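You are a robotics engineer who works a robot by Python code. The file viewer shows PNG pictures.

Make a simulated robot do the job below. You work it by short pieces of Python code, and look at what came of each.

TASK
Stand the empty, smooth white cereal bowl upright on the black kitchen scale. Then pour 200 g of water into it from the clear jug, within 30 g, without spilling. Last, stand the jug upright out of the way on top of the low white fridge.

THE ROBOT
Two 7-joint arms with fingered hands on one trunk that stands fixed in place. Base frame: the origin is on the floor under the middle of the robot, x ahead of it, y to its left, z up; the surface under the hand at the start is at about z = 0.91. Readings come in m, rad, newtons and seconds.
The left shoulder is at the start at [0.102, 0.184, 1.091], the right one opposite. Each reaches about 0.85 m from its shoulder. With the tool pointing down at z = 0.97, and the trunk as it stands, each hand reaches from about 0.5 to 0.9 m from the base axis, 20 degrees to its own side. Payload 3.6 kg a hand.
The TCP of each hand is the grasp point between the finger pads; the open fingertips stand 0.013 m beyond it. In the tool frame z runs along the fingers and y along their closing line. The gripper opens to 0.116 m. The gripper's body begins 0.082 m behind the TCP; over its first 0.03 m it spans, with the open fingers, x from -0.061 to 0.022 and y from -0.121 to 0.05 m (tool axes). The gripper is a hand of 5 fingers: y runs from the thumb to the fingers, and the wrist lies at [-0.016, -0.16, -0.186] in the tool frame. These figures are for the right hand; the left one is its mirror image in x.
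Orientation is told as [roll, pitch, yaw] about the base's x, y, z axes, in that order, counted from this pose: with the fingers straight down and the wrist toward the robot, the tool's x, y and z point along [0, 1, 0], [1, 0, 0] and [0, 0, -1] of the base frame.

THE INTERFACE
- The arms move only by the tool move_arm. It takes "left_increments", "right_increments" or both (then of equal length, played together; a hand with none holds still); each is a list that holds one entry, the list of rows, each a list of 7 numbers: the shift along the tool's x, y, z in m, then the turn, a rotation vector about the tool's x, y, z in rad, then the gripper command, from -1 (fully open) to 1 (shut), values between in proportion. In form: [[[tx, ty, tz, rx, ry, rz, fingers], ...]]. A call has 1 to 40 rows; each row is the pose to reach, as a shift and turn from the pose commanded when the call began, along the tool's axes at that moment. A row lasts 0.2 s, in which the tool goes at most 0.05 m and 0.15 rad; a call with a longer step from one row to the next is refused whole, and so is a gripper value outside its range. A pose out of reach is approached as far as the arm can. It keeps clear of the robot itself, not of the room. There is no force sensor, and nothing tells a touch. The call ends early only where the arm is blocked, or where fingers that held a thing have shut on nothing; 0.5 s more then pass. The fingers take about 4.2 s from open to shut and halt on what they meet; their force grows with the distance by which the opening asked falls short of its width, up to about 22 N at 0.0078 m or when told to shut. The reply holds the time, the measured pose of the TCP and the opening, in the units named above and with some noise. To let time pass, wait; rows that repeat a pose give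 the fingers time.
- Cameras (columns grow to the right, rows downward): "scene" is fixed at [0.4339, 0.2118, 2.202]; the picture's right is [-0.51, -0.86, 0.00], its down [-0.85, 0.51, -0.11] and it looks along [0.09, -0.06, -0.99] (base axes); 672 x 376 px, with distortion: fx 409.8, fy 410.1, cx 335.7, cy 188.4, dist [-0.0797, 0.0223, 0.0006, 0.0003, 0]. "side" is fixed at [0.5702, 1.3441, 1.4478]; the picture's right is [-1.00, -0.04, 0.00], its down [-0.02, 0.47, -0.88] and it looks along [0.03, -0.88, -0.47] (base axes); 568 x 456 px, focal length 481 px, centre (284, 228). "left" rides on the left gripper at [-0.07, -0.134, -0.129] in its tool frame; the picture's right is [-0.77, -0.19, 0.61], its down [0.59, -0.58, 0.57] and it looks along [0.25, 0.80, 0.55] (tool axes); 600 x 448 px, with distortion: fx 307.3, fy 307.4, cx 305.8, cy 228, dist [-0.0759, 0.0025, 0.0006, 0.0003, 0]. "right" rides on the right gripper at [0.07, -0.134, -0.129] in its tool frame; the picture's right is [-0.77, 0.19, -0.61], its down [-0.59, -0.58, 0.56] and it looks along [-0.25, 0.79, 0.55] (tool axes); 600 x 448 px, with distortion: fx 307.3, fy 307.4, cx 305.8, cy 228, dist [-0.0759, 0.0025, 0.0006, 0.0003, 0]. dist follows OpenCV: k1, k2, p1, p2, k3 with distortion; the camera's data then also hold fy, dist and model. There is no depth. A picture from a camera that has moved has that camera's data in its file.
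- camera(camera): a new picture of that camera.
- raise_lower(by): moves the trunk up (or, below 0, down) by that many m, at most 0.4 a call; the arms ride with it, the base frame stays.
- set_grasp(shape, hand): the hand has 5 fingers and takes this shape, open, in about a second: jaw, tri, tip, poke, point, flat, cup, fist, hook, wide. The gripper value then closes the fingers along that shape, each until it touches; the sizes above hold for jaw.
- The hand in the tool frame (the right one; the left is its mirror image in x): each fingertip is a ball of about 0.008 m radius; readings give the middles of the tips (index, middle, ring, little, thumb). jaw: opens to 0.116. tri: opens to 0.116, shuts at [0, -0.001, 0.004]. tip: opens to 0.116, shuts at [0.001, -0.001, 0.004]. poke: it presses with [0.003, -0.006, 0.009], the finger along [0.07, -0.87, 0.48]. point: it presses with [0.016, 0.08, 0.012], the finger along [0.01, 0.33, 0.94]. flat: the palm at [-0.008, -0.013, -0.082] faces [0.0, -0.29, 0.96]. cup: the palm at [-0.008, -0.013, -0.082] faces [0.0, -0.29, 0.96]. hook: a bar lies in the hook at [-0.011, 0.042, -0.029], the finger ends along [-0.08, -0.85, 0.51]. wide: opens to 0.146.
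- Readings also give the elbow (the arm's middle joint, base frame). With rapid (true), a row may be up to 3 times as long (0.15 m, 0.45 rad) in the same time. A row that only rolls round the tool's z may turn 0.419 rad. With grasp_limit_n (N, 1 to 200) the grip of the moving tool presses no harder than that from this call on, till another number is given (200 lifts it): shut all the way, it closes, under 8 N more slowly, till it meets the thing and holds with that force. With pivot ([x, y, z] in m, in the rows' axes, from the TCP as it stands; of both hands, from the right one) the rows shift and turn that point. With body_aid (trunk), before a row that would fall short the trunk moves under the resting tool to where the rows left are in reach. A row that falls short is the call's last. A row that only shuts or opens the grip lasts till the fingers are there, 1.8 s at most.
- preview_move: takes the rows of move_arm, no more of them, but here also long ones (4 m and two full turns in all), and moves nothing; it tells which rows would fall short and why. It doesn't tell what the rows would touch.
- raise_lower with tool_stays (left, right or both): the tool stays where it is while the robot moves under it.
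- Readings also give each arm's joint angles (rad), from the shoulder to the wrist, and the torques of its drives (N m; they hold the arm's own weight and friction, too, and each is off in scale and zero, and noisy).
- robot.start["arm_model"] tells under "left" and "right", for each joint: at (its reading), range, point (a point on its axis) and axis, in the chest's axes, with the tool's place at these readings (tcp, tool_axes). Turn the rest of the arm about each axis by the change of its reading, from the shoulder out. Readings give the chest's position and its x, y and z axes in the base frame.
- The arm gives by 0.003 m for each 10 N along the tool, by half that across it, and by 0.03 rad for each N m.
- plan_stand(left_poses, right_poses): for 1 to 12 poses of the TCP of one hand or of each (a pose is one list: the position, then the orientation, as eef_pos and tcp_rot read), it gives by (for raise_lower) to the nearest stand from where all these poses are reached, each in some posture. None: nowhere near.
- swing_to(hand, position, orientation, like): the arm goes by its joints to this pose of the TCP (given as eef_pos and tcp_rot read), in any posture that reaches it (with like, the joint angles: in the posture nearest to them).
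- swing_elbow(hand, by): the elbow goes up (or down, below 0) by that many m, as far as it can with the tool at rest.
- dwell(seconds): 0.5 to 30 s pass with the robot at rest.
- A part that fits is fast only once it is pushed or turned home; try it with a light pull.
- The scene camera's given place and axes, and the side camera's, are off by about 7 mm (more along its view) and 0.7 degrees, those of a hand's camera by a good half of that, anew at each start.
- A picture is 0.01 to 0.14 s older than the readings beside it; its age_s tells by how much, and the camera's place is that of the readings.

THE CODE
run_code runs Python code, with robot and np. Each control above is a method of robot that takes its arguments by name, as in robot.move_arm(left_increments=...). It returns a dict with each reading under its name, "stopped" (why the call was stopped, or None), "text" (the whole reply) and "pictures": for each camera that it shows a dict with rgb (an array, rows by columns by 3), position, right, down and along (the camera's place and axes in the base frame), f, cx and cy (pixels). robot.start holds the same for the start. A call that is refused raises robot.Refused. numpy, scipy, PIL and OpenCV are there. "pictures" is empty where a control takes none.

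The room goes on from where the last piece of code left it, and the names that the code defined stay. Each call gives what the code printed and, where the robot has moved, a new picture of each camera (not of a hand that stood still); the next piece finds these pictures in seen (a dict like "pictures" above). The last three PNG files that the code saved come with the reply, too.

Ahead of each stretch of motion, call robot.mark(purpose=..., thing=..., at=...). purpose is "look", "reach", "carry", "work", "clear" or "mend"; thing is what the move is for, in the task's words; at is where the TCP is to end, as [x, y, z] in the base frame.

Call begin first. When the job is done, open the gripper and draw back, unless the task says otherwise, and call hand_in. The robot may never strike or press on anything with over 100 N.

Request:
begin()

```text
The code runs in /workdir/runs/start0.
time: 0.0
left_eef_pos: [0.4258, 0.3027, 1.2864]
left_tcp_rot: [-0.001, 0.0, 0.0]
left_finger_gap: 0.1159
left_shape: jaw
left_fingertips: [[-0.0086, 0.0662, 0.0043], [0.0103, 0.0662, 0.0051], [0.0284, 0.0664, 0.0006], [0.044, 0.0659, -0.0204], [-0.0003, -0.0668, 0.0037]]
left_joint angles: [1.998, 1.606, -0.483, 1.717, 1.632, -2.011, 0.632]
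left_joint torques: [7.27, -0.27, 3.5, -1.69, -0.68, 1.11, 0.05]
left_elbow: [0.2042, 0.4506, 1.2211]
right_eef_pos: [0.5485, -0.2099, 1.2082]
right_tcp_rot: [0.0, -0.001, 0.0]
right_finger_gap: 0.1159
right_shape: jaw
right_fingertips: [[0.009, 0.0661, 0.0043], [-0.0097, 0.0658, 0.0049], [-0.0277, 0.0654, 0.0002], [-0.0438, 0.0658, -0.0201], [0.0001, -0.0677, 0.0048]]
right_joint angles: [1.696, 1.148, -0.314, 1.784, 1.199, -2.011, 0.752]
right_joint torques: [13.19, 3.7, 5.21, -0.57, -0.74, 0.99, 0.01]
right_elbow: [0.3324, -0.3863, 1.1603]
trunk travel left (down, up): [-0.264, 0.498]
chest position: [0.059, 0.0003, 1.0719]
chest axes: [[0.9803, -0.0004, -0.1974], [0.0004, 1.0, -0.0001], [0.1974, 0.0, 0.9803]]
at 0 s; pictures: scene, right, left, side
```

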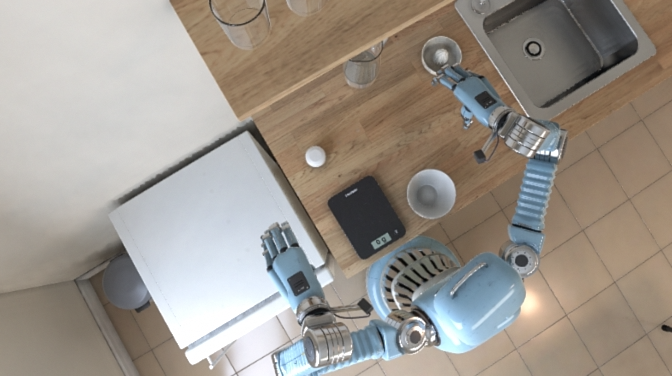

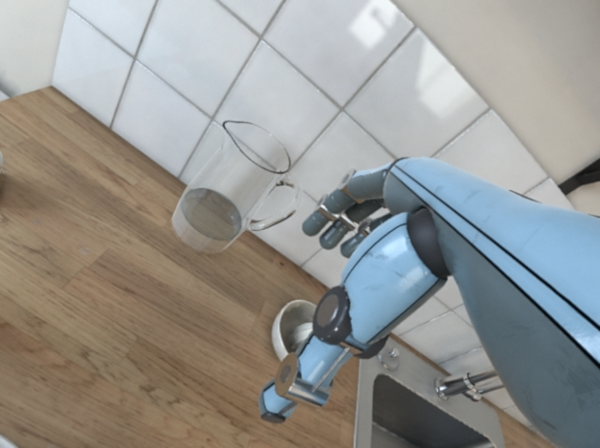

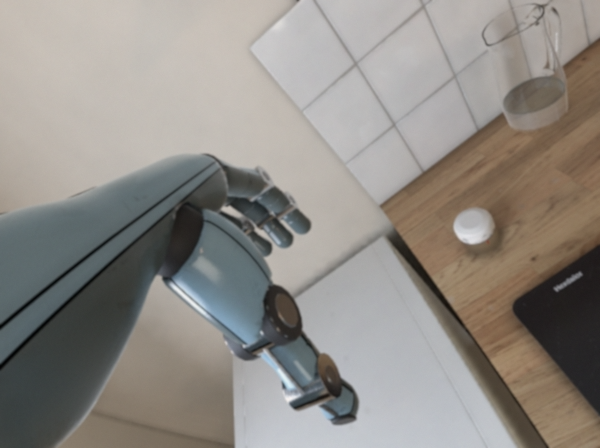

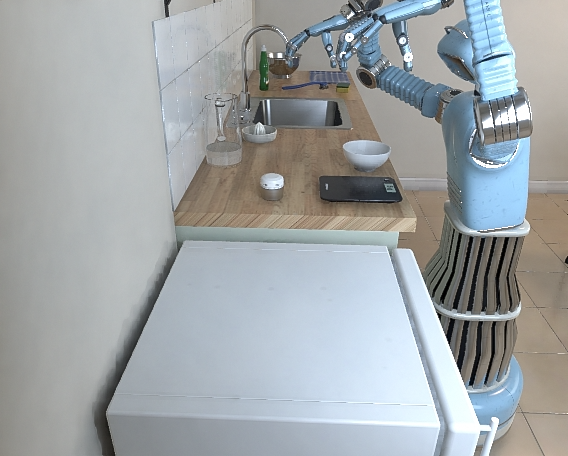

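```python
import cv2, json, os
from PIL import Image
print(os.getcwd(), os.listdir('.'))
S=robot.start
for k,v in S.items():
    if k not in('pictures','text'): print(k, v)
for c,p in S['pictures'].items():
    print(c,{k:(v if k!='rgb' else v.shape) for k,v in p.items()})
def crop(p,box,s,name):
    im=Image.fromarray(np.asarray(p['rgb']).astype(np.uint8)).crop(box)
    im=im.resize((int(im.width*s),int(im.height*s)),Image.BICUBIC); im.save(name)
P0=S['pictures']
crop(P0['scene'],(280,0,500,280),4,'a.png')
crop(P0['side'],(170,70,430,250),5,'b.png')
crop(P0['right'],(150,100,350,280),5,'c.png')
```

```text
/workdir/runs/start0 ['now.json', '.link', '.new', '.mark', '.shown', 'printed.txt', 'pics']
stopped None
time 0.0
left_eef_pos [0.4258, 0.3027, 1.2864]
left_tcp_rot [-0.001, 0.0, 0.0]
left_finger_gap 0.1159
left_shape jaw
left_fingertips [[-0.0086, 0.0662, 0.0043], [0.0103, 0.0662, 0.0051], [0.0284, 0.0664, 0.0006], [0.044, 0.0659, -0.0204], [-0.0003, -0.0668, 0.0037]]
left_joint angles [1.998, 1.606, -0.483, 1.717, 1.632, -2.011, 0.632]
left_joint torques [7.27, -0.27, 3.5, -1.69, -0.68, 1.11, 0.05]
left_elbow [0.2042, 0.4506, 1.2211]
right_eef_pos [0.5485, -0.2099, 1.2082]
right_tcp_rot [0.0, -0.001, 0.0]
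right_finger_gap 0.1159
right_shape jaw
right_fingertips [[0.009, 0.0661, 0.0043], [-0.0097, 0.0658, 0.0049], [-0.0277, 0.0654, 0.0002], [-0.0438, 0.0658, -0.0201], [0.0001, -0.0677, 0.0048]]
right_joint angles [1.696, 1.148, -0.314, 1.784, 1.199, -2.011, 0.752]
right_joint torques [13.19, 3.7, 5.21, -0.57, -0.74, 0.99, 0.01]
right_elbow [0.3324, -0.3863, 1.1603]
trunk travel left (down, up) [-0.264, 0.498]
chest position [0.059, 0.0003, 1.0719]
chest axes [[0.9803, -0.0004, -0.1974], [0.0004, 1.0, -0.0001], [0.1974, 0.0, 0.9803]]
arm_model {'left': {'at': [1.99858, 1.605, -0.48398, 1.71671, 1.63171, -2.0101, 0.63181], 'range': [[-1.15192, 2.96706], [-0.40143, 2.56563], [-2.56563, 2.56563], [0.03491, 2.51327], [-2.86234, 2.86234], [-2.00713, 2.00713], [-3.00197, 3.00197]], 'point': [[0.0196, 0.1245, 0.0001], [0.0379, 0.1841, 0.0273], [0.0602, 0.2674, 0.0637], [0.1136, 0.4497, 0.1753], [0.1212, 0.4244, 0.2683], [0.1224, 0.3196, 0.4338], [0.1697, 0.3196, 0.4057]], 'axis': [[0.0001, -0.9553, -0.2956], [-0.4151, -0.269, 0.8691], [-0.2388, -0.8896, -0.3894], [0.9702, -0.2016, -0.1344], [-0.0059, 0.5348, -0.8449], [-0.3009, -0.8068, -0.5086], [-0.8606, -0.0001, 0.5093]], 'slides': [False, False, False, False, False, False, False], 'tcp': [0.3161, 0.3035, 0.2827], 'tool_axes': [[0.0001, 1.0, 0.0003], [0.9803, -0.0002, 0.1974], [0.1974, 0.0003, -0.9803]]}, 'right': {'at': [1.69576, 1.1479, -0.31486, 1.7832, 1.19852, -2.00992, 0.75136], 'range': [[-1.15192, 2.96706], [-0.40143, 2.56563], [-2.56563, 2.56563], [0.03491, 2.51327], [-2.86234, 2.86234], [-2.00713, 2.00713], [-3.00197, 3.00197]], 'point': [[0.0196, -0.1247, 0.0001], [0.0395, -0.186, 0.0217], [0.101, -0.2508, 0.0498], [0.2476, -0.3878, 0.1408], [0.2643, -0.3476, 0.2271], [0.2585, -0.2266, 0.3809], [0.3059, -0.2266, 0.3529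]], 'axis': [[-0.0001, -0.9554, 0.2955], [0.125, -0.2931, -0.9479], [0.6563, -0.692, 0.3006], [-0.7462, -0.5365, 0.3942], [-0.0293, 0.618, 0.7856], [0.3481, -0.7305, 0.5876], [0.8605, 0.0003, -0.5094]], 'slides': [False, False, False, False, False, False, False], 'tcp': [0.4522, -0.2103, 0.2298], 'tool_axes': [[-0.0004, 1.0, -0.0002], [0.9804, 0.0005, 0.1973], [0.1973, -0.0001, -0.9804]]}}
scene {'position': array([0.4339, 0.2118, 2.202 ]), 'right': array([-0.5119, -0.859 ,  0.    ]), 'down': array([-0.8538,  0.5088, -0.1105]), 'along': array([ 0.0949, -0.0566, -0.9939]), 'f': 409.8, 'cx': 335.7, 'cy': 188.4, 'fy': 410.1, 'dist': array([-0.0797,  0.0223,  0.0006,  0.0003,  0.    ]), 'model': 'radial', 'age_s': 0.045, 'rgb': (376, 672, 3)}
right {'position': array([ 0.4148, -0.1394,  1.3384]), 'right': array([ 0.1877, -0.7681,  0.6122]), 'down': array([-0.5776, -0.5905, -0.5637]), 'along': array([ 0.7945, -0.2477, -0.5544]), 'f': 307.3, 'cx': 305.8, 'cy': 228.0, 'fy': 307.4, 'dist': array([-0.0759,  0.0025,  0.0006,  0.0003,  0.    ]), 'model': 'radial', 'age_s': 0.04, 'rgb': (448, 600, 3)}
left {'position': array([0.2932, 0.2341, 1.4157]), 'right': array([-0.1874, -0.7694, -0.6108]), 'down': array([-0.5771,  0.5894, -0.5654]), 'along': array([ 0.7949,  0.2465, -0.5544]), 'f': 307.3, 'cx': 305.8, 'cy': 228.0, 'fy': 307.4, 'dist': array([-0.0759,  0.0025,  0.0006,  0.0003,  0.    ]), 'model': 'radial', 'age_s': 0.016, 'rgb': (448, 600, 3)}
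side {'position': array([0.5702, 1.3441, 1.4478]), 'right': array([-0.9993, -0.0361,  0.    ]), 'down': array([-0.0168,  0.4664, -0.8844]), 'along': array([ 0.0319, -0.8838, -0.4667]), 'f': 480.9, 'cx': 284.0, 'cy': 228.0, 'age_s': 0.051, 'rgb': (456, 568, 3)}
at 0 s; pictures: a.png, b.png, c.png
```

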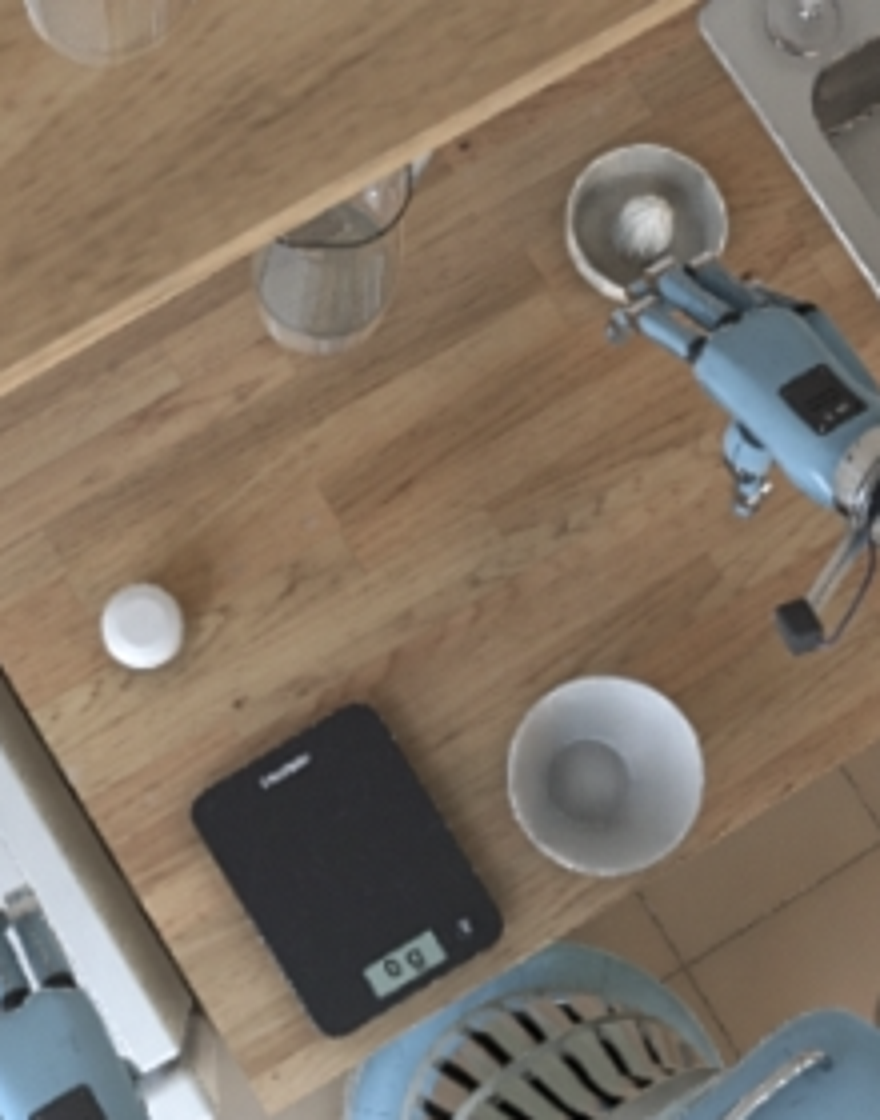

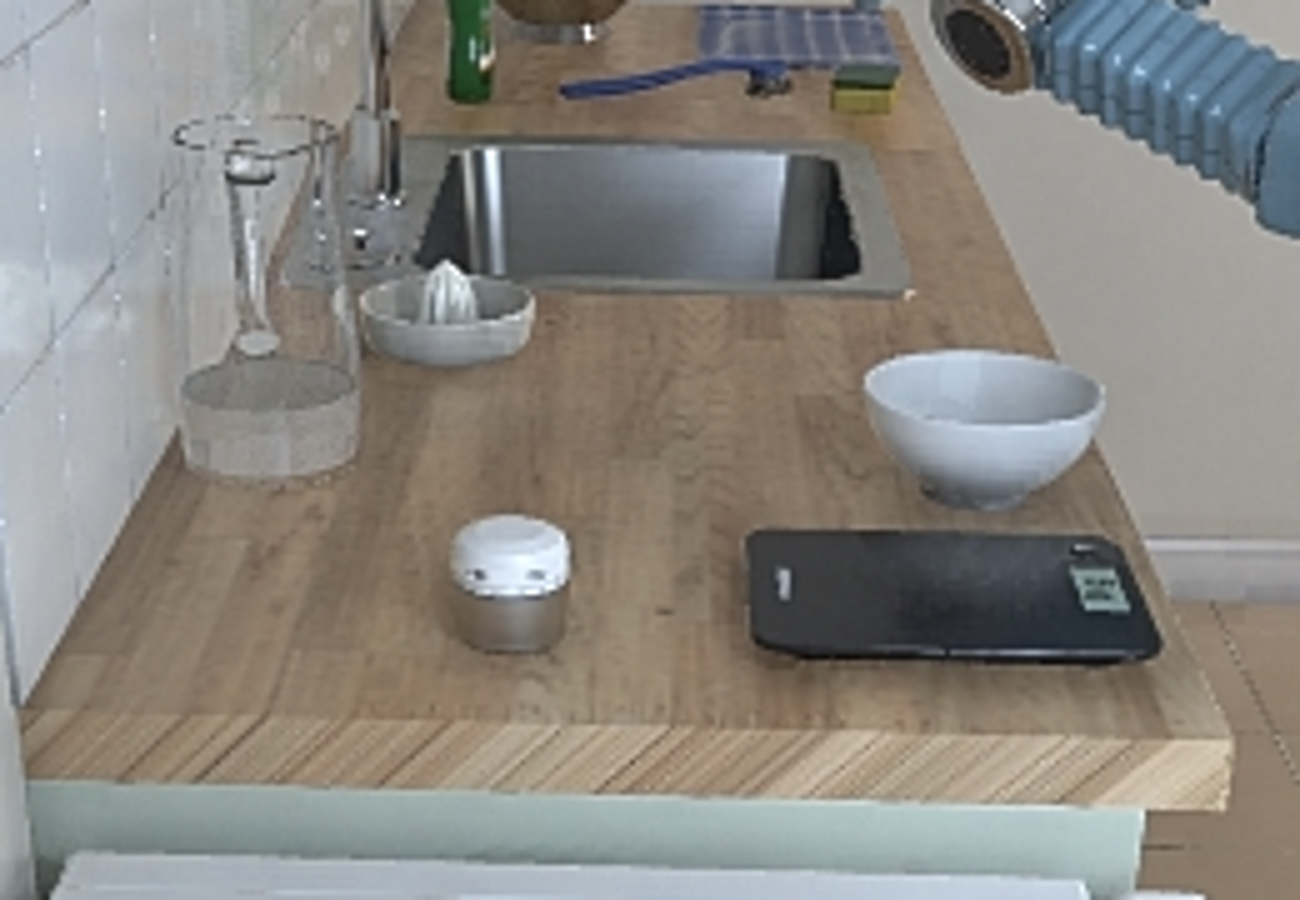

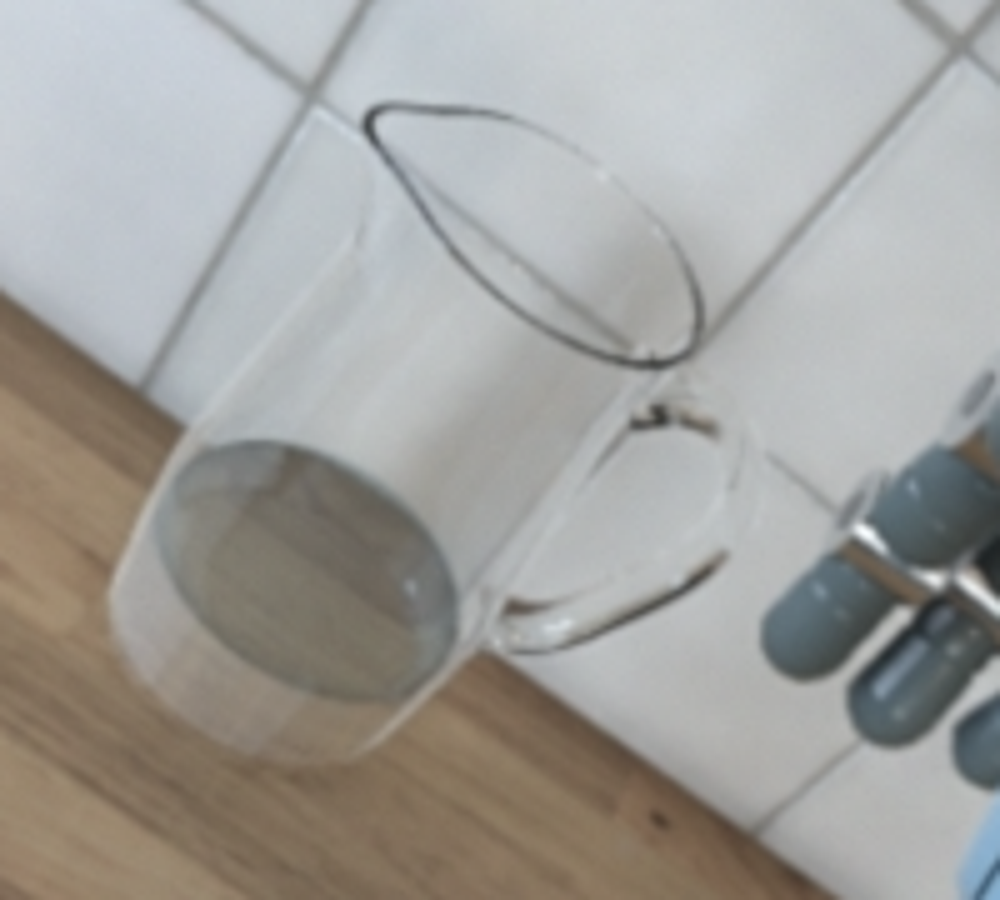

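```python
from scipy.spatial.transform import Rotation as Rot
from scipy.optimize import least_squares
np.set_printoptions(precision=4,suppress=True,linewidth=150)
def camR(p): return np.array([p['right'],p['down'],p['along']],float)
def Kd(p):
    K=np.array([[p['f'],0,p['cx']],[0,p.get('fy',p['f']),p['cy']],[0,0,1.]]); d=np.array(p.get('dist',np.zeros(5)),float); return K,d
def proj(p,X):
    X=np.atleast_2d(np.array(X,float)); K,d=Kd(p)
    Xc=(X-p['position'])@camR(p).T
    return cv2.projectPoints(Xc,np.zeros(3),np.zeros(3),K,d)[0].reshape(-1,2)
def ray(p,uv):
    K,d=Kd(p); n=cv2.undistortPointsIter(np.array([[uv]],float),K,d,None,None,(3,50,1e-9)).ravel()
    v=np.array([n[0],n[1],1])@camR(p); return v/np.linalg.norm(v)
def onz(p,uv,z):
    v=ray(p,uv); return p['position']+v*(z-p['position'][2])/v[2]
def tri(obs):
    A=np.zeros((3,3));b=np.zeros(3)
    for p,uv in obs:
        v=ray(p,uv);M=np.eye(3)-np.outer(v,v);A+=M;b+=M@p['position']
    X=np.linalg.solve(A,b); return X,[np.round(proj(p,X)[0]-uv,1) for p,uv in obs]
def avg(c,n=6):
    ims=[]
    for i in range(n):
        r=robot.camera(camera=c); p=r['pictures'][c]; ims.append(np.asarray(p['rgb'],float))
    p=dict(p); p['rgb']=np.mean(ims,0); p['time']=r.get('time'); return p
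A0={c:avg(c,6) for c in ['scene','side','left','right']}
print(A0['right']['time'])
crop(A0['left'],(440,0,600,150),6,'a.png')
crop(A0['side'],(190,80,260,180),10,'b.png')
crop(A0['scene'],(0,0,672,376),2,'c.png')
```

```text
None
at 0 s; pictures: a.png, b.png, c.png
```

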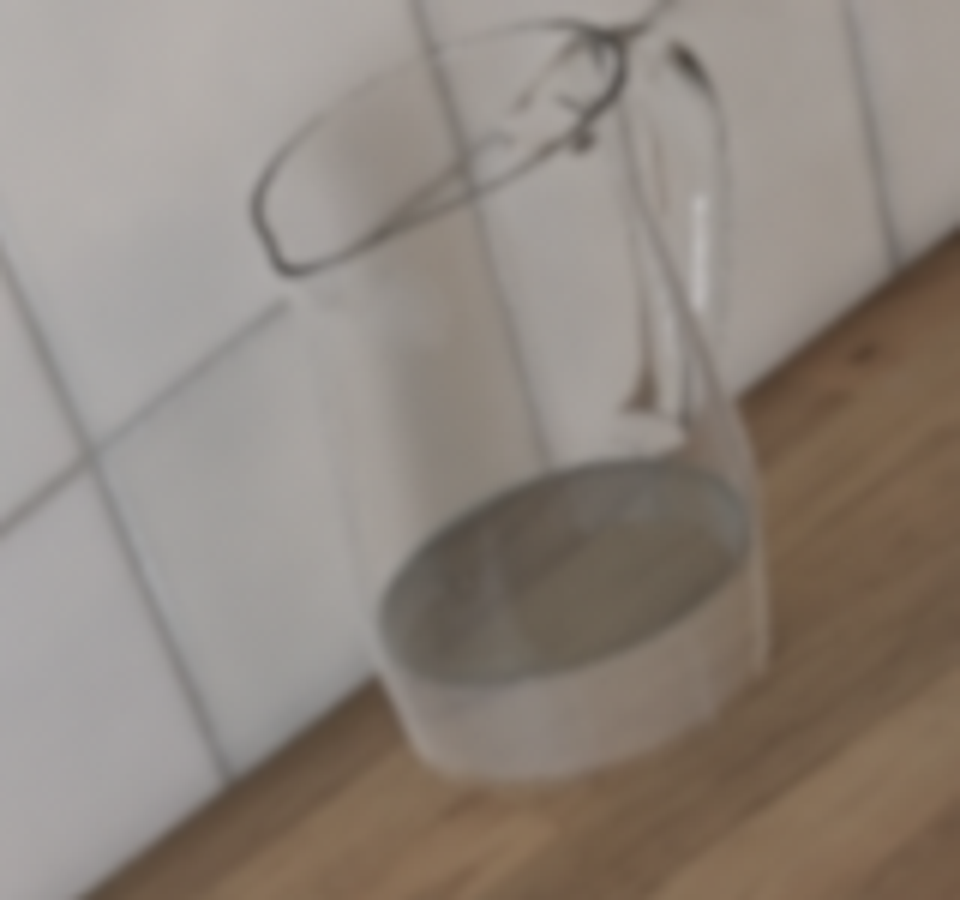

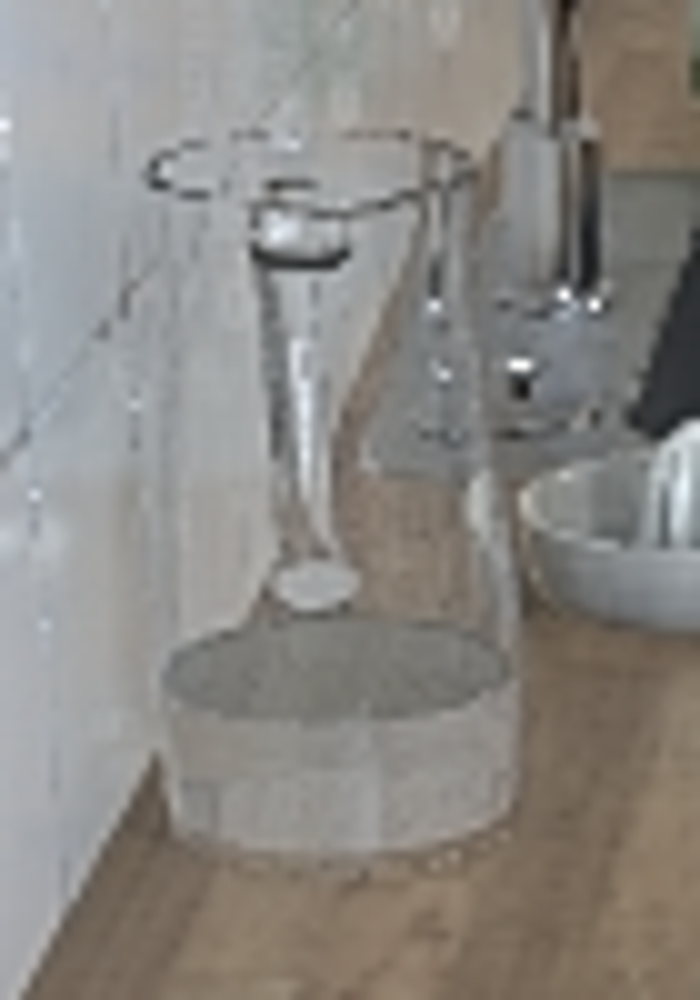

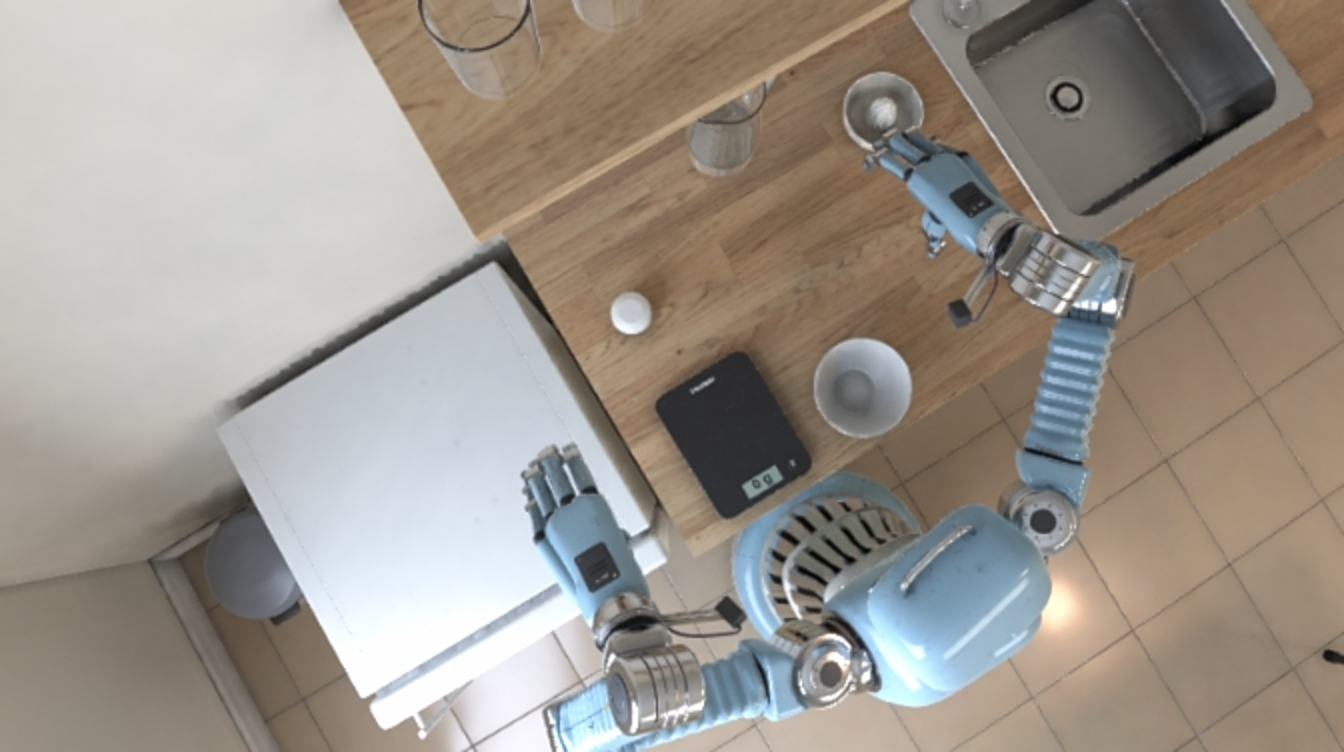

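```python
sc,sd,lf,rt=[A0[c] for c in ['scene','side','left','right']]
def U(X,Y,x0,y0,s): return np.array([X/s+x0-0.5,Y/s+y0-0.5])
sca=lambda X,Y:U(X,Y,280,0,4); sc2=lambda X,Y:U(X,Y,0,0,2)
sdb=lambda X,Y:U(X,Y,170,70,5)+0.5; sdj=lambda X,Y:U(X,Y,190,80,10)+0.5
rtc=lambda X,Y:U(X,Y,150,100,5); lfa=lambda X,Y:U(X,Y,440,0,6)
print('counter corner front',tri([(sc,sca(272,1112)),(sd,sdb(1232,738))]))
print('counter corner back',tri([(lf,(381,205)),(sd,sdb(20,710)),(rt,(51,85))]))
print('spout',tri([(rt,rtc(370,115)),(lf,lfa(285,272)),(sd,sdj(325,212))]))
print('water c',tri([(rt,rtc(308,570)),(lf,lfa(565,573)),(sd,sdj(338,670))]))
print('bowl rim c',tri([(sc,sca(606,775)),(sd,sdb(985,388))]))
print('timer top',tri([(sc,sca(142,624)),(sd,sdb(511,538)),(lf,(473,222))]))
print('juicer tip',tri([(sc,sca(650,218)),(sd,sdb(447,260))]))
print('scale disp',tri([(sc,sca(404,965)),(sd,sdb(1100,590))]))
print('scale logo',tri([(sc,sca(286,771)),(sd,sdb(783,584)),(lf,(568,281))]))
print('fridge back right',tri([(sc,sc2(495,262)),(sd,(185,241)),(lf,(386,236))]))
print('fridge back left',tri([(sc,sc2(218,430)),(sd,(107,414))]))
print('fridge front left',tri([(sc,sc2(362,697)),(sd,(440,428))]))
print('fridge front right',tri([(sc,sc2(650,528)),(sd,(388,248))]))
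print('sink corner',tri([(sc,sc2(1076,252)),(sd,sdb(912,295))]))
print('knot',tri([(sc,sca(464,146)),(rt,rtc(659,820)),(lf,lfa(865,350))]))
for z in (1.4,1.5,1.6,1.7):
    print(z,onz(sc,sc2(480,240),z),onz(sc,sc2(905,0),z),onz(sc,sc2(340,0),z))
crop(A0['side'],(0,0,568,456),2,'a.png')
crop(A0['right'],(0,0,600,448),2,'b.png')
crop(A0['left'],(0,0,600,448),2,'c.png')
```

```text
counter corner front (array([0.2881, 0.2517, 0.9068]), [array([1.2, 3.4]), array([-4.6, -0.1])])
counter corner back (array([0.8926, 0.2459, 0.9114]), [array([0. , 1.3]), array([-0.4, -0.9]), array([0.8, 0.3])])
spout (array([ 0.8052, -0.0686,  1.1234]), [array([-0.5, -1.8]), array([3.3, 2.8]), array([-1.3, -1.6])])
water c (array([ 0.8177, -0.1302,  0.9625]), [array([ 1.1, -0.7]), array([1. , 2.9]), array([-0.5, -1.1])])
bowl rim c (array([ 0.3783, -0.0963,  0.974 ]), [array([1.7, 3.9]), array([-4.2, -0.2])])
timer top (array([0.6566, 0.1392, 0.9648]), [array([3.8, 3.4]), array([-4.1, -0.3]), array([-3.7, -0.2])])
juicer tip (array([ 0.7328, -0.364 ,  0.9794]), [array([1.9, 3.5]), array([-3.4, -0.8])])
scale disp (array([0.3332, 0.1053, 0.9247]), [array([1.4, 3.6]), array([-4.3, -0.1])])
scale logo (array([0.5068, 0.0995, 0.9239]), [array([3.6, 3.1]), array([-3.8, -0.4]), array([-5.3,  0.4])])
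fridge back right (array([0.8719, 0.2856, 0.8462]), [array([4.1, 2.9]), array([-4.3,  0.1]), array([-2.7, -0.9])])
fridge back left (array([0.8693, 0.8351, 0.8533]), [array([1.9, 2.1]), array([-6. , -1.1])])
fridge front left (array([0.3644, 0.8389, 0.848 ]), [array([0.6, 2.8]), array([-6.4, -0.7])])
fridge front right (array([0.359 , 0.2947, 0.8425]), [array([1.2, 3.2]), array([-4.5, -0.3])])
sink corner (array([ 0.381 , -0.5409,  0.9042]), [array([2. , 4.1]), array([-3.8, -0.3])])
knot (array([ 0.8911, -0.3082,  0.9024]), [array([3.3, 0.7]), array([ 2.3, -2.9]), array([-3.5,  4.4])])
1.4 [0.7303 0.2615 1.4   ] [ 0.731  -0.2531  1.4   ] [1.0422 0.2636 1.4   ]
1.5 [0.6933 0.2553 1.5   ] [ 0.6939 -0.1951  1.5   ] [0.9664 0.2571 1.5   ]
1.6 [0.6564 0.2491 1.6   ] [ 0.6569 -0.1371  1.6   ] [0.8905 0.2507 1.6   ]
1.7 [0.6194 0.2429 1.7   ] [ 0.6199 -0.0792  1.7   ] [0.8147 0.2442 1.7   ]
at 0 s; pictures: a.png, b.png, c.png
```

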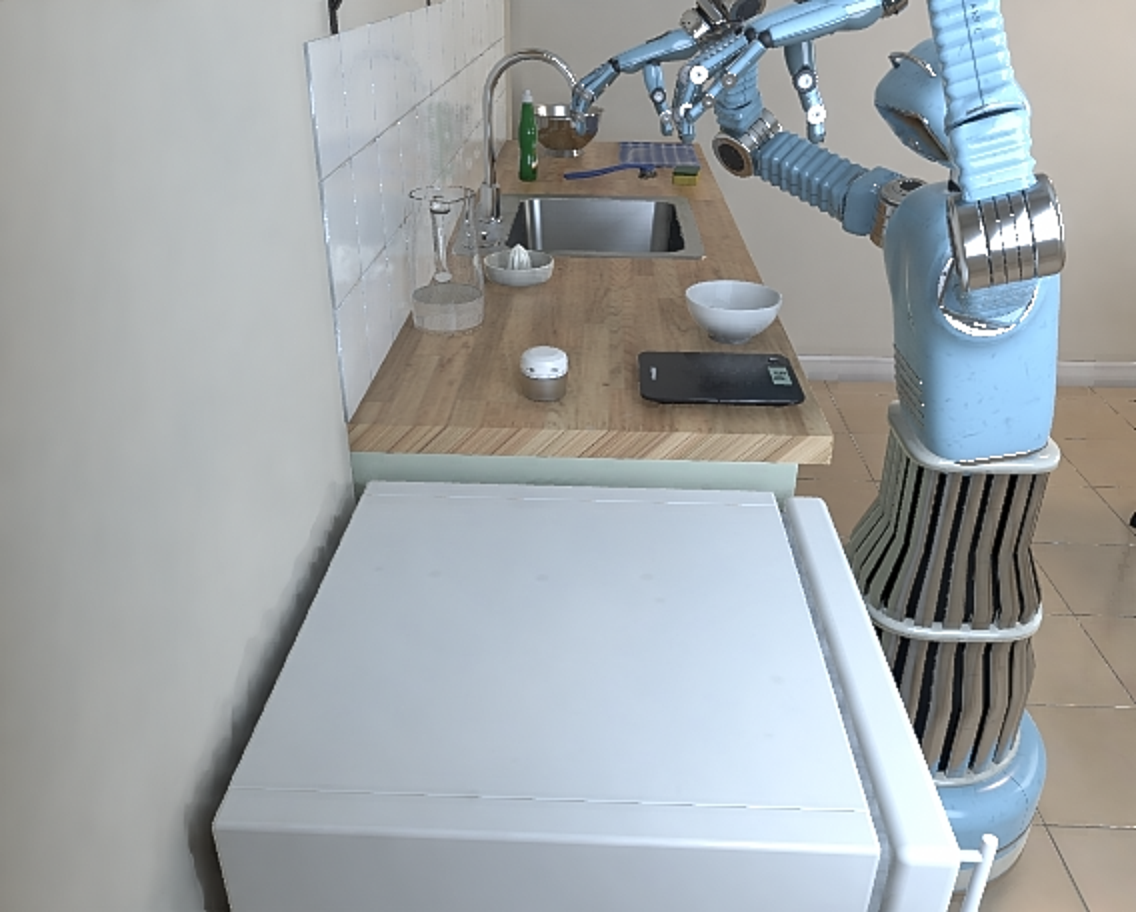

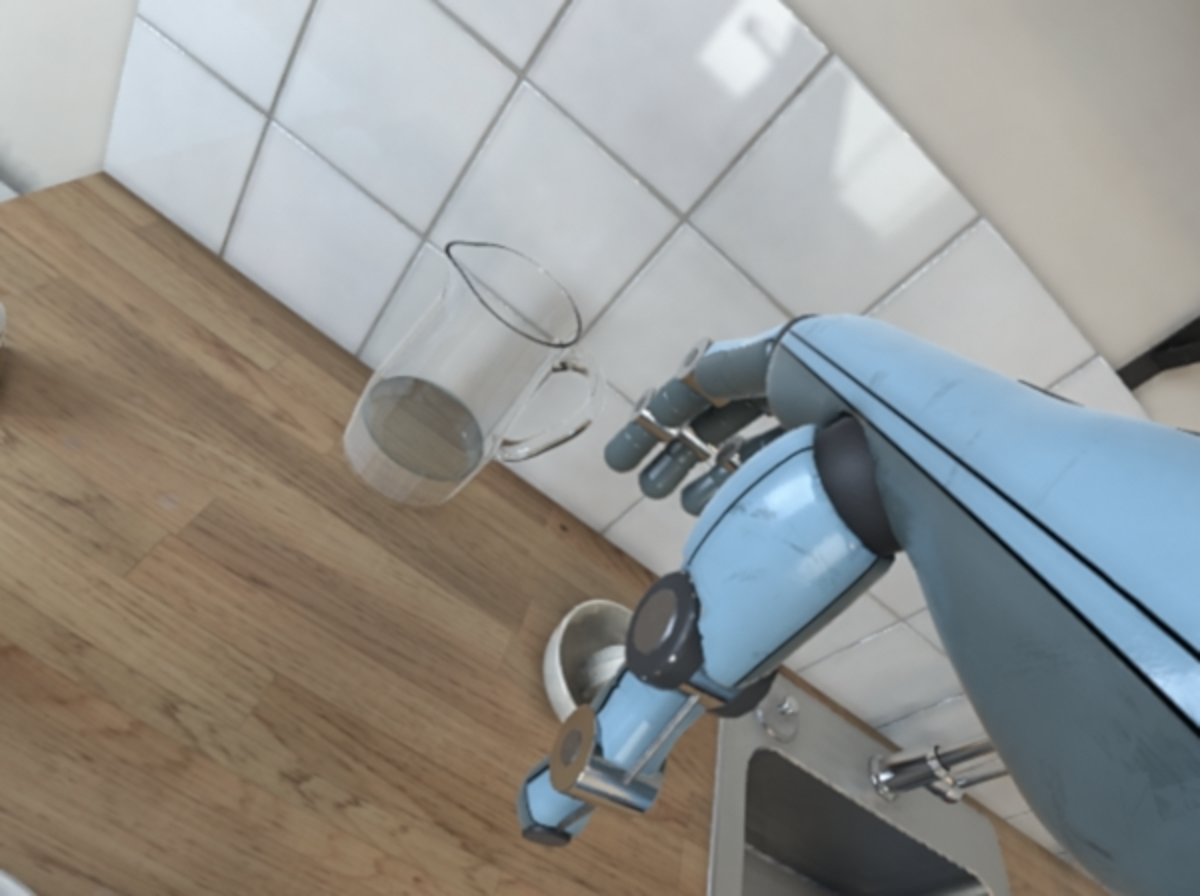

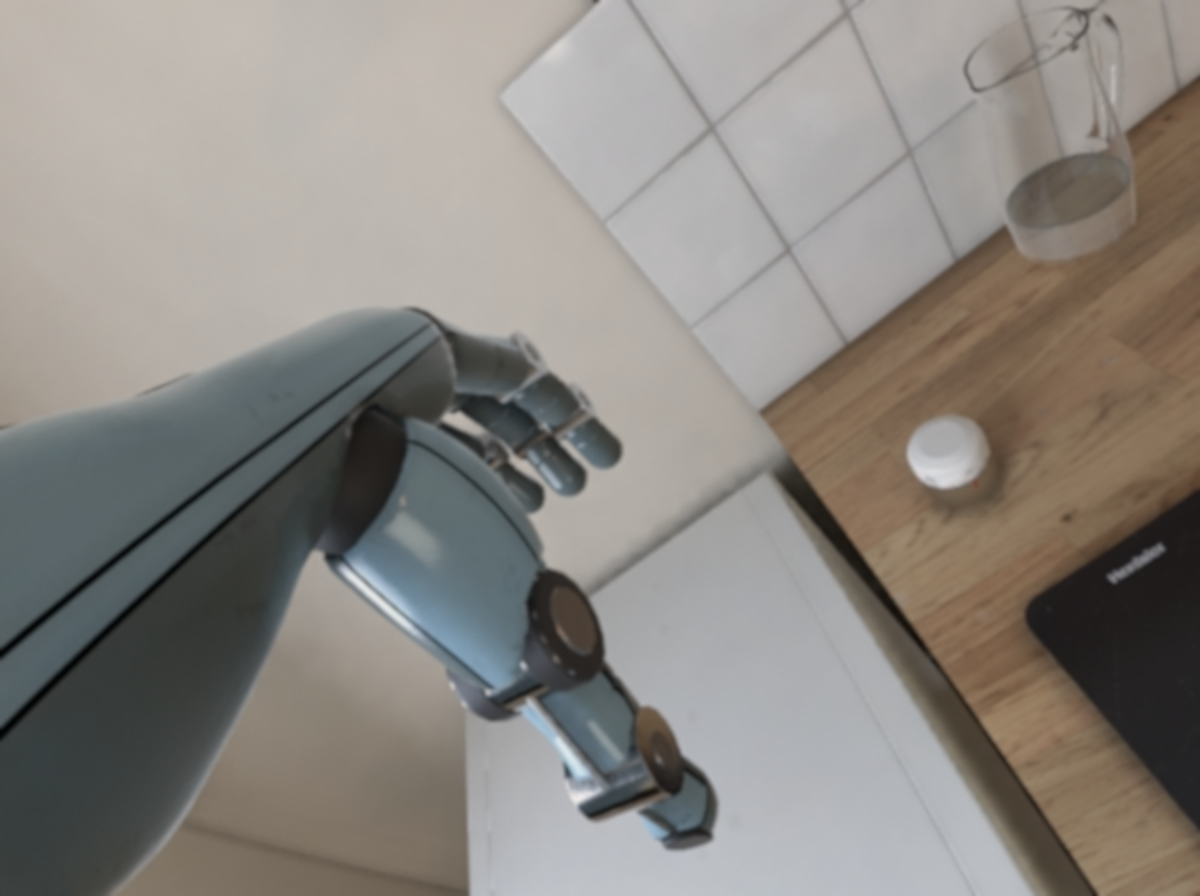

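```python
from PIL import ImageDraw
R0=np.array([[0,1,0],[1,0,0],[0,0,-1.]]).T
def Rtool(rpy): return Rot.from_euler('xyz',rpy).as_matrix()@R0
def rpy_of(R): return Rot.from_matrix(R@R0.T).as_euler('xyz')
def tips(r,h): return np.array(r[h+'_fingertips'])@Rtool(r[h+'_tcp_rot']).T+np.array(r[h+'_eef_pos'])
def view(p,box,s,name=None,pts=None,lines=None,gain=1.0,r=3):
    a=np.clip(np.asarray(p['rgb'],float)*gain,0,255).astype(np.uint8)
    im=Image.fromarray(a).crop(box); im=im.resize((int(im.width*s),int(im.height*s)),Image.BICUBIC)
    d=ImageDraw.Draw(im)
    f=lambda X:[tuple((q-np.array(box[:2])+0.5)*s) for q in proj(p,X)]
    if pts is not None:
        for x,y in f(pts): d.ellipse([x-r,y-r,x+r,y+r],outline=(255,0,0),width=2)
    if lines is not None:
        for L in lines: d.line(f(L),fill=(255,0,0),width=1)
    if name: im.save(name)
    return im
T=np.vstack([tips(S,'left'),tips(S,'right'),[lf['position'],rt['position']]])
view(sd,(270,0,430,85),8,'a.png',T)
view(sc,(420,50,510,175),9,'b.png',T)
view(sc,(250,210,385,325),9,'c.png',T)
print(proj(rt,tips(S,'right'))*2+1,proj(lf,tips(S,'left'))*2+1)
```

```text
[[618.6368 448.8095]
 [652.3442 477.0074]
 [692.1175 496.6633]
 [755.5491 492.3539]
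 [545.3603 787.3206]] [[608.0739 447.4541]
 [573.9355 475.9487]
 [533.9709 495.1488]
 [470.0398 490.422 ]
 [681.4506 783.0554]]
at 0 s; pictures: a.png, b.png, c.png
```

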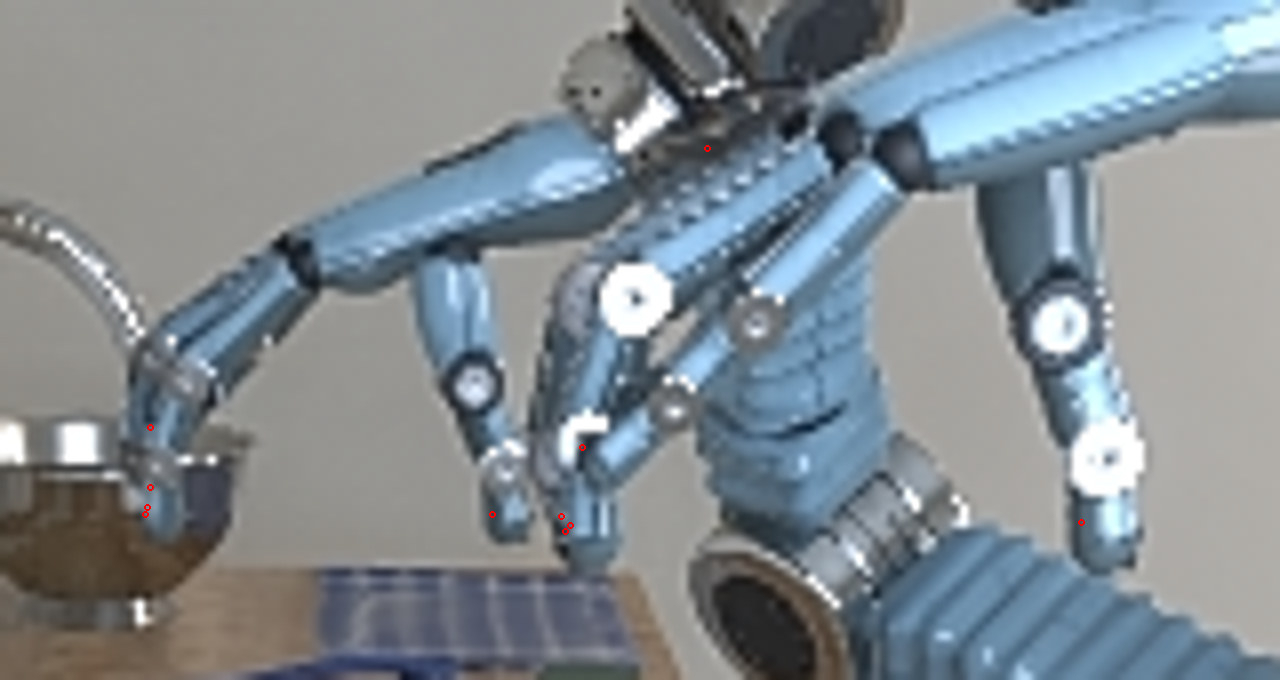

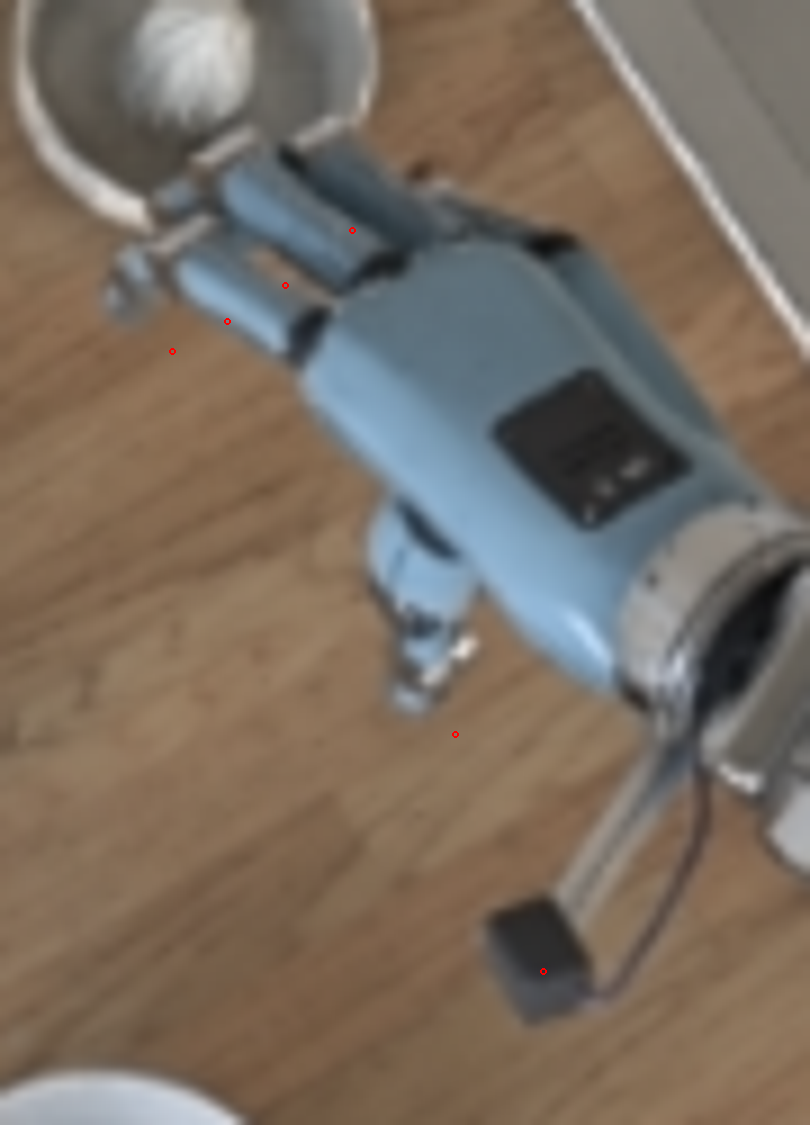

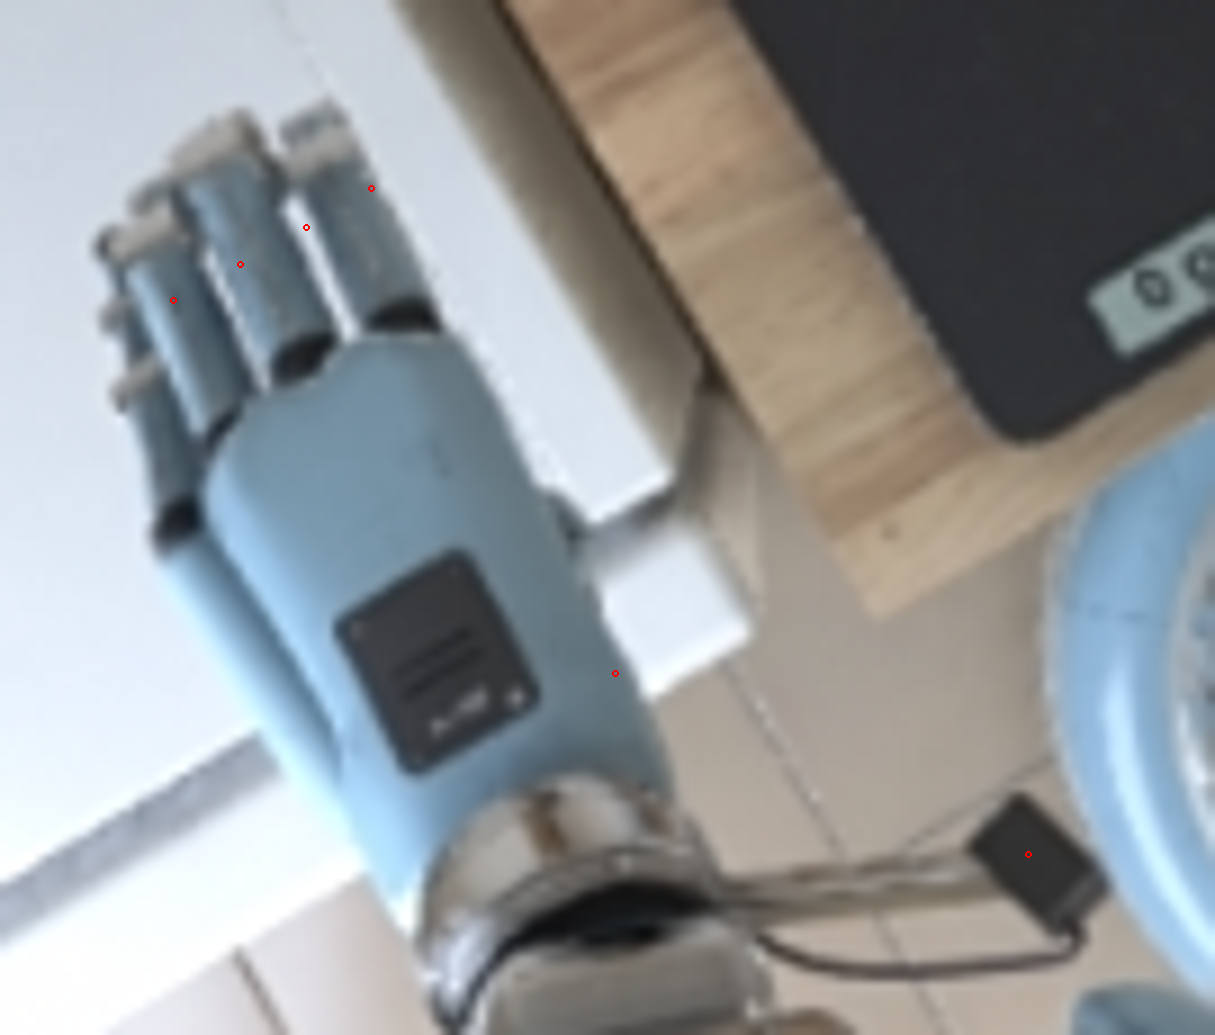

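```python
x2=lambda X,Y:U(X,Y,0,0,2)
sdb=lambda X,Y:U(X,Y,170,70,5); sdj=lambda X,Y:U(X,Y,190,80,10)
sdt=lambda X,Y:U(X,Y,270,0,8); scr=lambda X,Y:U(X,Y,420,50,9); scl=lambda X,Y:U(X,Y,250,210,9)
TL,TR=tips(S,'left'),tips(S,'right')
for c in A0: A0[c]['name']=c
known=[(sd,sdt(1105,545),TL[4]),(sd,sdt(607,465),TL[3]),(sd,sdt(508,522),TR[4]),(sd,sdt(165,522),TR[0]),(sd,sdt(590,550),TL[1]),
 (sc,scr(122,300),TR[0]),(sc,scr(413,693),TR[4]),
 (rt,x2(625,451),TR[0]),(rt,x2(659,479),TR[1]),(rt,x2(699,498),TR[2]),(lf,x2(602,449),TL[0]),(lf,x2(566,477),TL[1]),(lf,x2(526,494),TL[2])]
free={
'cf':[(sc,scl(880,620)),(sd,sdb(1232,738))],
'timer':[(sc,sca(142,624)),(sd,sdb(511,536)),(lf,x2(946,438))],
'disp':[(sc,sca(404,965)),(sd,sdb(1100,590))],
'logo':[(sc,sca(286,771)),(sd,sdb(783,584)),(lf,x2(1137,563))],
'fbr':[(sc,sc2(495,262)),(sd,x2(367,482)),(lf,x2(768,471))],
'fbl':[(sc,sc2(218,430)),(sd,x2(213,825))],
'ffl':[(sc,sc2(362,697)),(sd,x2(879,850))],
'ffr':[(sc,scl(672,478)),(sd,x2(774,493))],
'sink':[(sc,sc2(1076,252)),(sd,sdb(912,295))],
'knot':[(sc,sca(464,146)),(rt,rtc(659,820)),(lf,lfa(865,350))],
'knot2':[(sc,sca(238,703)),(sd,sdb(664,611)),(lf,x2(1068,517))],
'bowl':[(sc,sca(606,775)),(sd,sdb(985,388))],
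'jt':[(sc,sca(650,218)),(sd,sdb(447,262))],
'spout':[(rt,rtc(370,115)),(lf,lfa(285,272)),(sd,sdj(325,212))],
'water':[(rt,rtc(308,570)),(lf,lfa(565,573)),(sd,sdj(338,670))],
}
del free['sink']
tiles=[(rt,x2(104,171),0,0),(rt,x2(138,15),0,1),(rt,x2(221,254),1,0),(rt,x2(270,115),1,1),(rt,x2(358,355),2,0),(rt,x2(425,236),2,1),(rt,x2(523,76),2,2),(rt,x2(685,216),3,2),(rt,x2(832,54),3,3),(rt,x2(603,532),4,0),(rt,x2(981,216),4,3),
(lf,x2(761,412),0,0),(lf,x2(693,327),0,1),(lf,x2(604,221),0,2),(lf,x2(500,96),0,3),(lf,x2(847,343),1,0),(lf,x2(788,249),1,1),(lf,x2(712,125),1,2),(lf,x2(955,260),2,0),(lf,x2(911,151),2,1),(lf,x2(846,12),2,2),
(sd,x2(307,43),0,3),(sd,x2(322,179),0,2),(sd,x2(336,307),0,1),(sd,x2(348,424),0,0)]
names=['scene','side','left','right']
def corr(p,c):
    q=dict(p); R=camR(p); R2=Rot.from_rotvec(c[:3]).as_matrix()@R
    q['right'],q['down'],q['along']=R2; q['position']=p['position']+c[3:]@R; return q
def BA():
    fk=list(free)
    def res(x,verbose=False):
        C={n:x[6*i:6*i+6] for i,n in enumerate(names)}; t=x[24:30]; F=x[30:].reshape(-1,3)
        r=[]
        for n in names:
            k=1 if n in('scene','side') else .55
            r+=list(C[n][:3]/(0.009*k))+list(C[n][3:]/(0.006*k))
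        for p,uv,X in known: r+=list((proj(corr(p,C[p['name']]),X)[0]-uv)/(0.8 if p['name'] in('scene','side') else 1.5))
        for k,X in zip(fk,F):
            for p,uv in free[k]:
                e=(proj(corr(p,C[p['name']]),X)[0]-uv); r+=list(e/0.7)
                if verbose and abs(e).max()>1: print(k,p['name'],e)
            if k in('cf','knot','knot2'): r.append((X[2]-t[2])/0.001)
        for p,uv,i,j in tiles:
            e=proj(corr(p,C[p['name']]),[t[0]+t[5]*i*t[3],t[1]-i*t[3],t[2]+j*t[4]])[0]-uv; r+=list(e/0.7)
            if verbose and abs(e).max()>1: print(i,j,p['name'],e)
        r.append((t[2]-0.91)/0.004)
        fz=[F[fk.index(k)][2] for k in('fbr','fbl','ffl','ffr')]; r+=list((fz-np.mean(fz))/0.002)
        return np.array(r)
    x0=np.r_[np.zeros(24),0.89,0.245,0.91,0.15,0.15,0,np.concatenate([tri(free[k])[0] for k in fk])]
    s=least_squares(res,x0,loss='soft_l1',x_scale=0.01); x=s.x; res(x,True)
    C={n:x[6*i:6*i+6] for i,n in enumerate(names)}
    print(C,x[24:30],s.cost); F=dict(zip(fk,x[30:].reshape(-1,3)))
    for k in F: print(k,F[k])
    return C,F
CAL,F=BA()
def cal(p,n=None): return corr(p,CAL[n or p['name']])
```

```text
water side [1.2034 0.1709]
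0 0 right [-0.7379 -5.0991]
0 1 right [-0.5426 -4.4989]
1 0 right [4.7318 2.8345]
1 1 right [5.8705 3.2451]
2 1 right [0.6135 1.1547]
2 2 right [0.2845 1.5842]
3 2 right [-4.4102  0.4944]
3 3 right [ 0.9011 -6.8664]
4 0 right [-7.8469 -1.5201]
4 3 right [-1.8891 -8.0266]
0 0 left [-3.0972 -0.2002]
0 1 left [-2.3339  1.5481]
0 2 left [-0.4018  3.0811]
0 3 left [-3.3784  0.3757]
1 0 left [ 3.1281 -2.483 ]
1 1 left [ 4.2091 -2.8017]
1 2 left [ 4.9798 -0.8181]
2 0 left [ 1.1682 -0.0746]
2 2 left [2.0334 1.368 ]
0 3 side [-0.139  -2.3151]
0 2 side [-0.1493  1.8284]
0 1 side [-0.5641  1.2603]
0 0 side [-0.7288 -1.0313]
{'scene': array([ 0.0118, -0.0071, -0.0037,  0.006 ,  0.0002,  0.0002]), 'side': array([-0.001 , -0.005 ,  0.0133, -0.0069, -0.0007, -0.0014]), 'left': array([ 0.001 , -0.0013, -0.0126,  0.0024,  0.0004,  0.005 ]), 'right': array([-0.0021,  0.0028,  0.0063, -0.0014, -0.0003,  0.0054])} [ 0.8945  0.2522  0.9142  0.1439  0.1497 -0.012 ] 142.47546024529805
cf [0.2779 0.2476 0.914 ]
timer [0.6499 0.1359 0.9682]
disp [0.3238 0.0996 0.9302]
logo [0.499  0.0997 0.928 ]
fbr [0.8656 0.2856 0.8472]
fbl [0.8625 0.8315 0.8484]
ffl [0.3535 0.8308 0.8497]
ffr [0.3513 0.2874 0.8491]
knot [ 0.8673 -0.2984  0.914 ]
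knot2 [0.5639 0.1038 0.9135]
bowl [ 0.3696 -0.101   0.9797]
jt [ 0.7245 -0.3706  0.9761]
spout [ 0.8081 -0.0687  1.1188]
water [ 0.8166 -0.1288  0.9601]
at 0 s; pictures: none, as the robot has not moved
```

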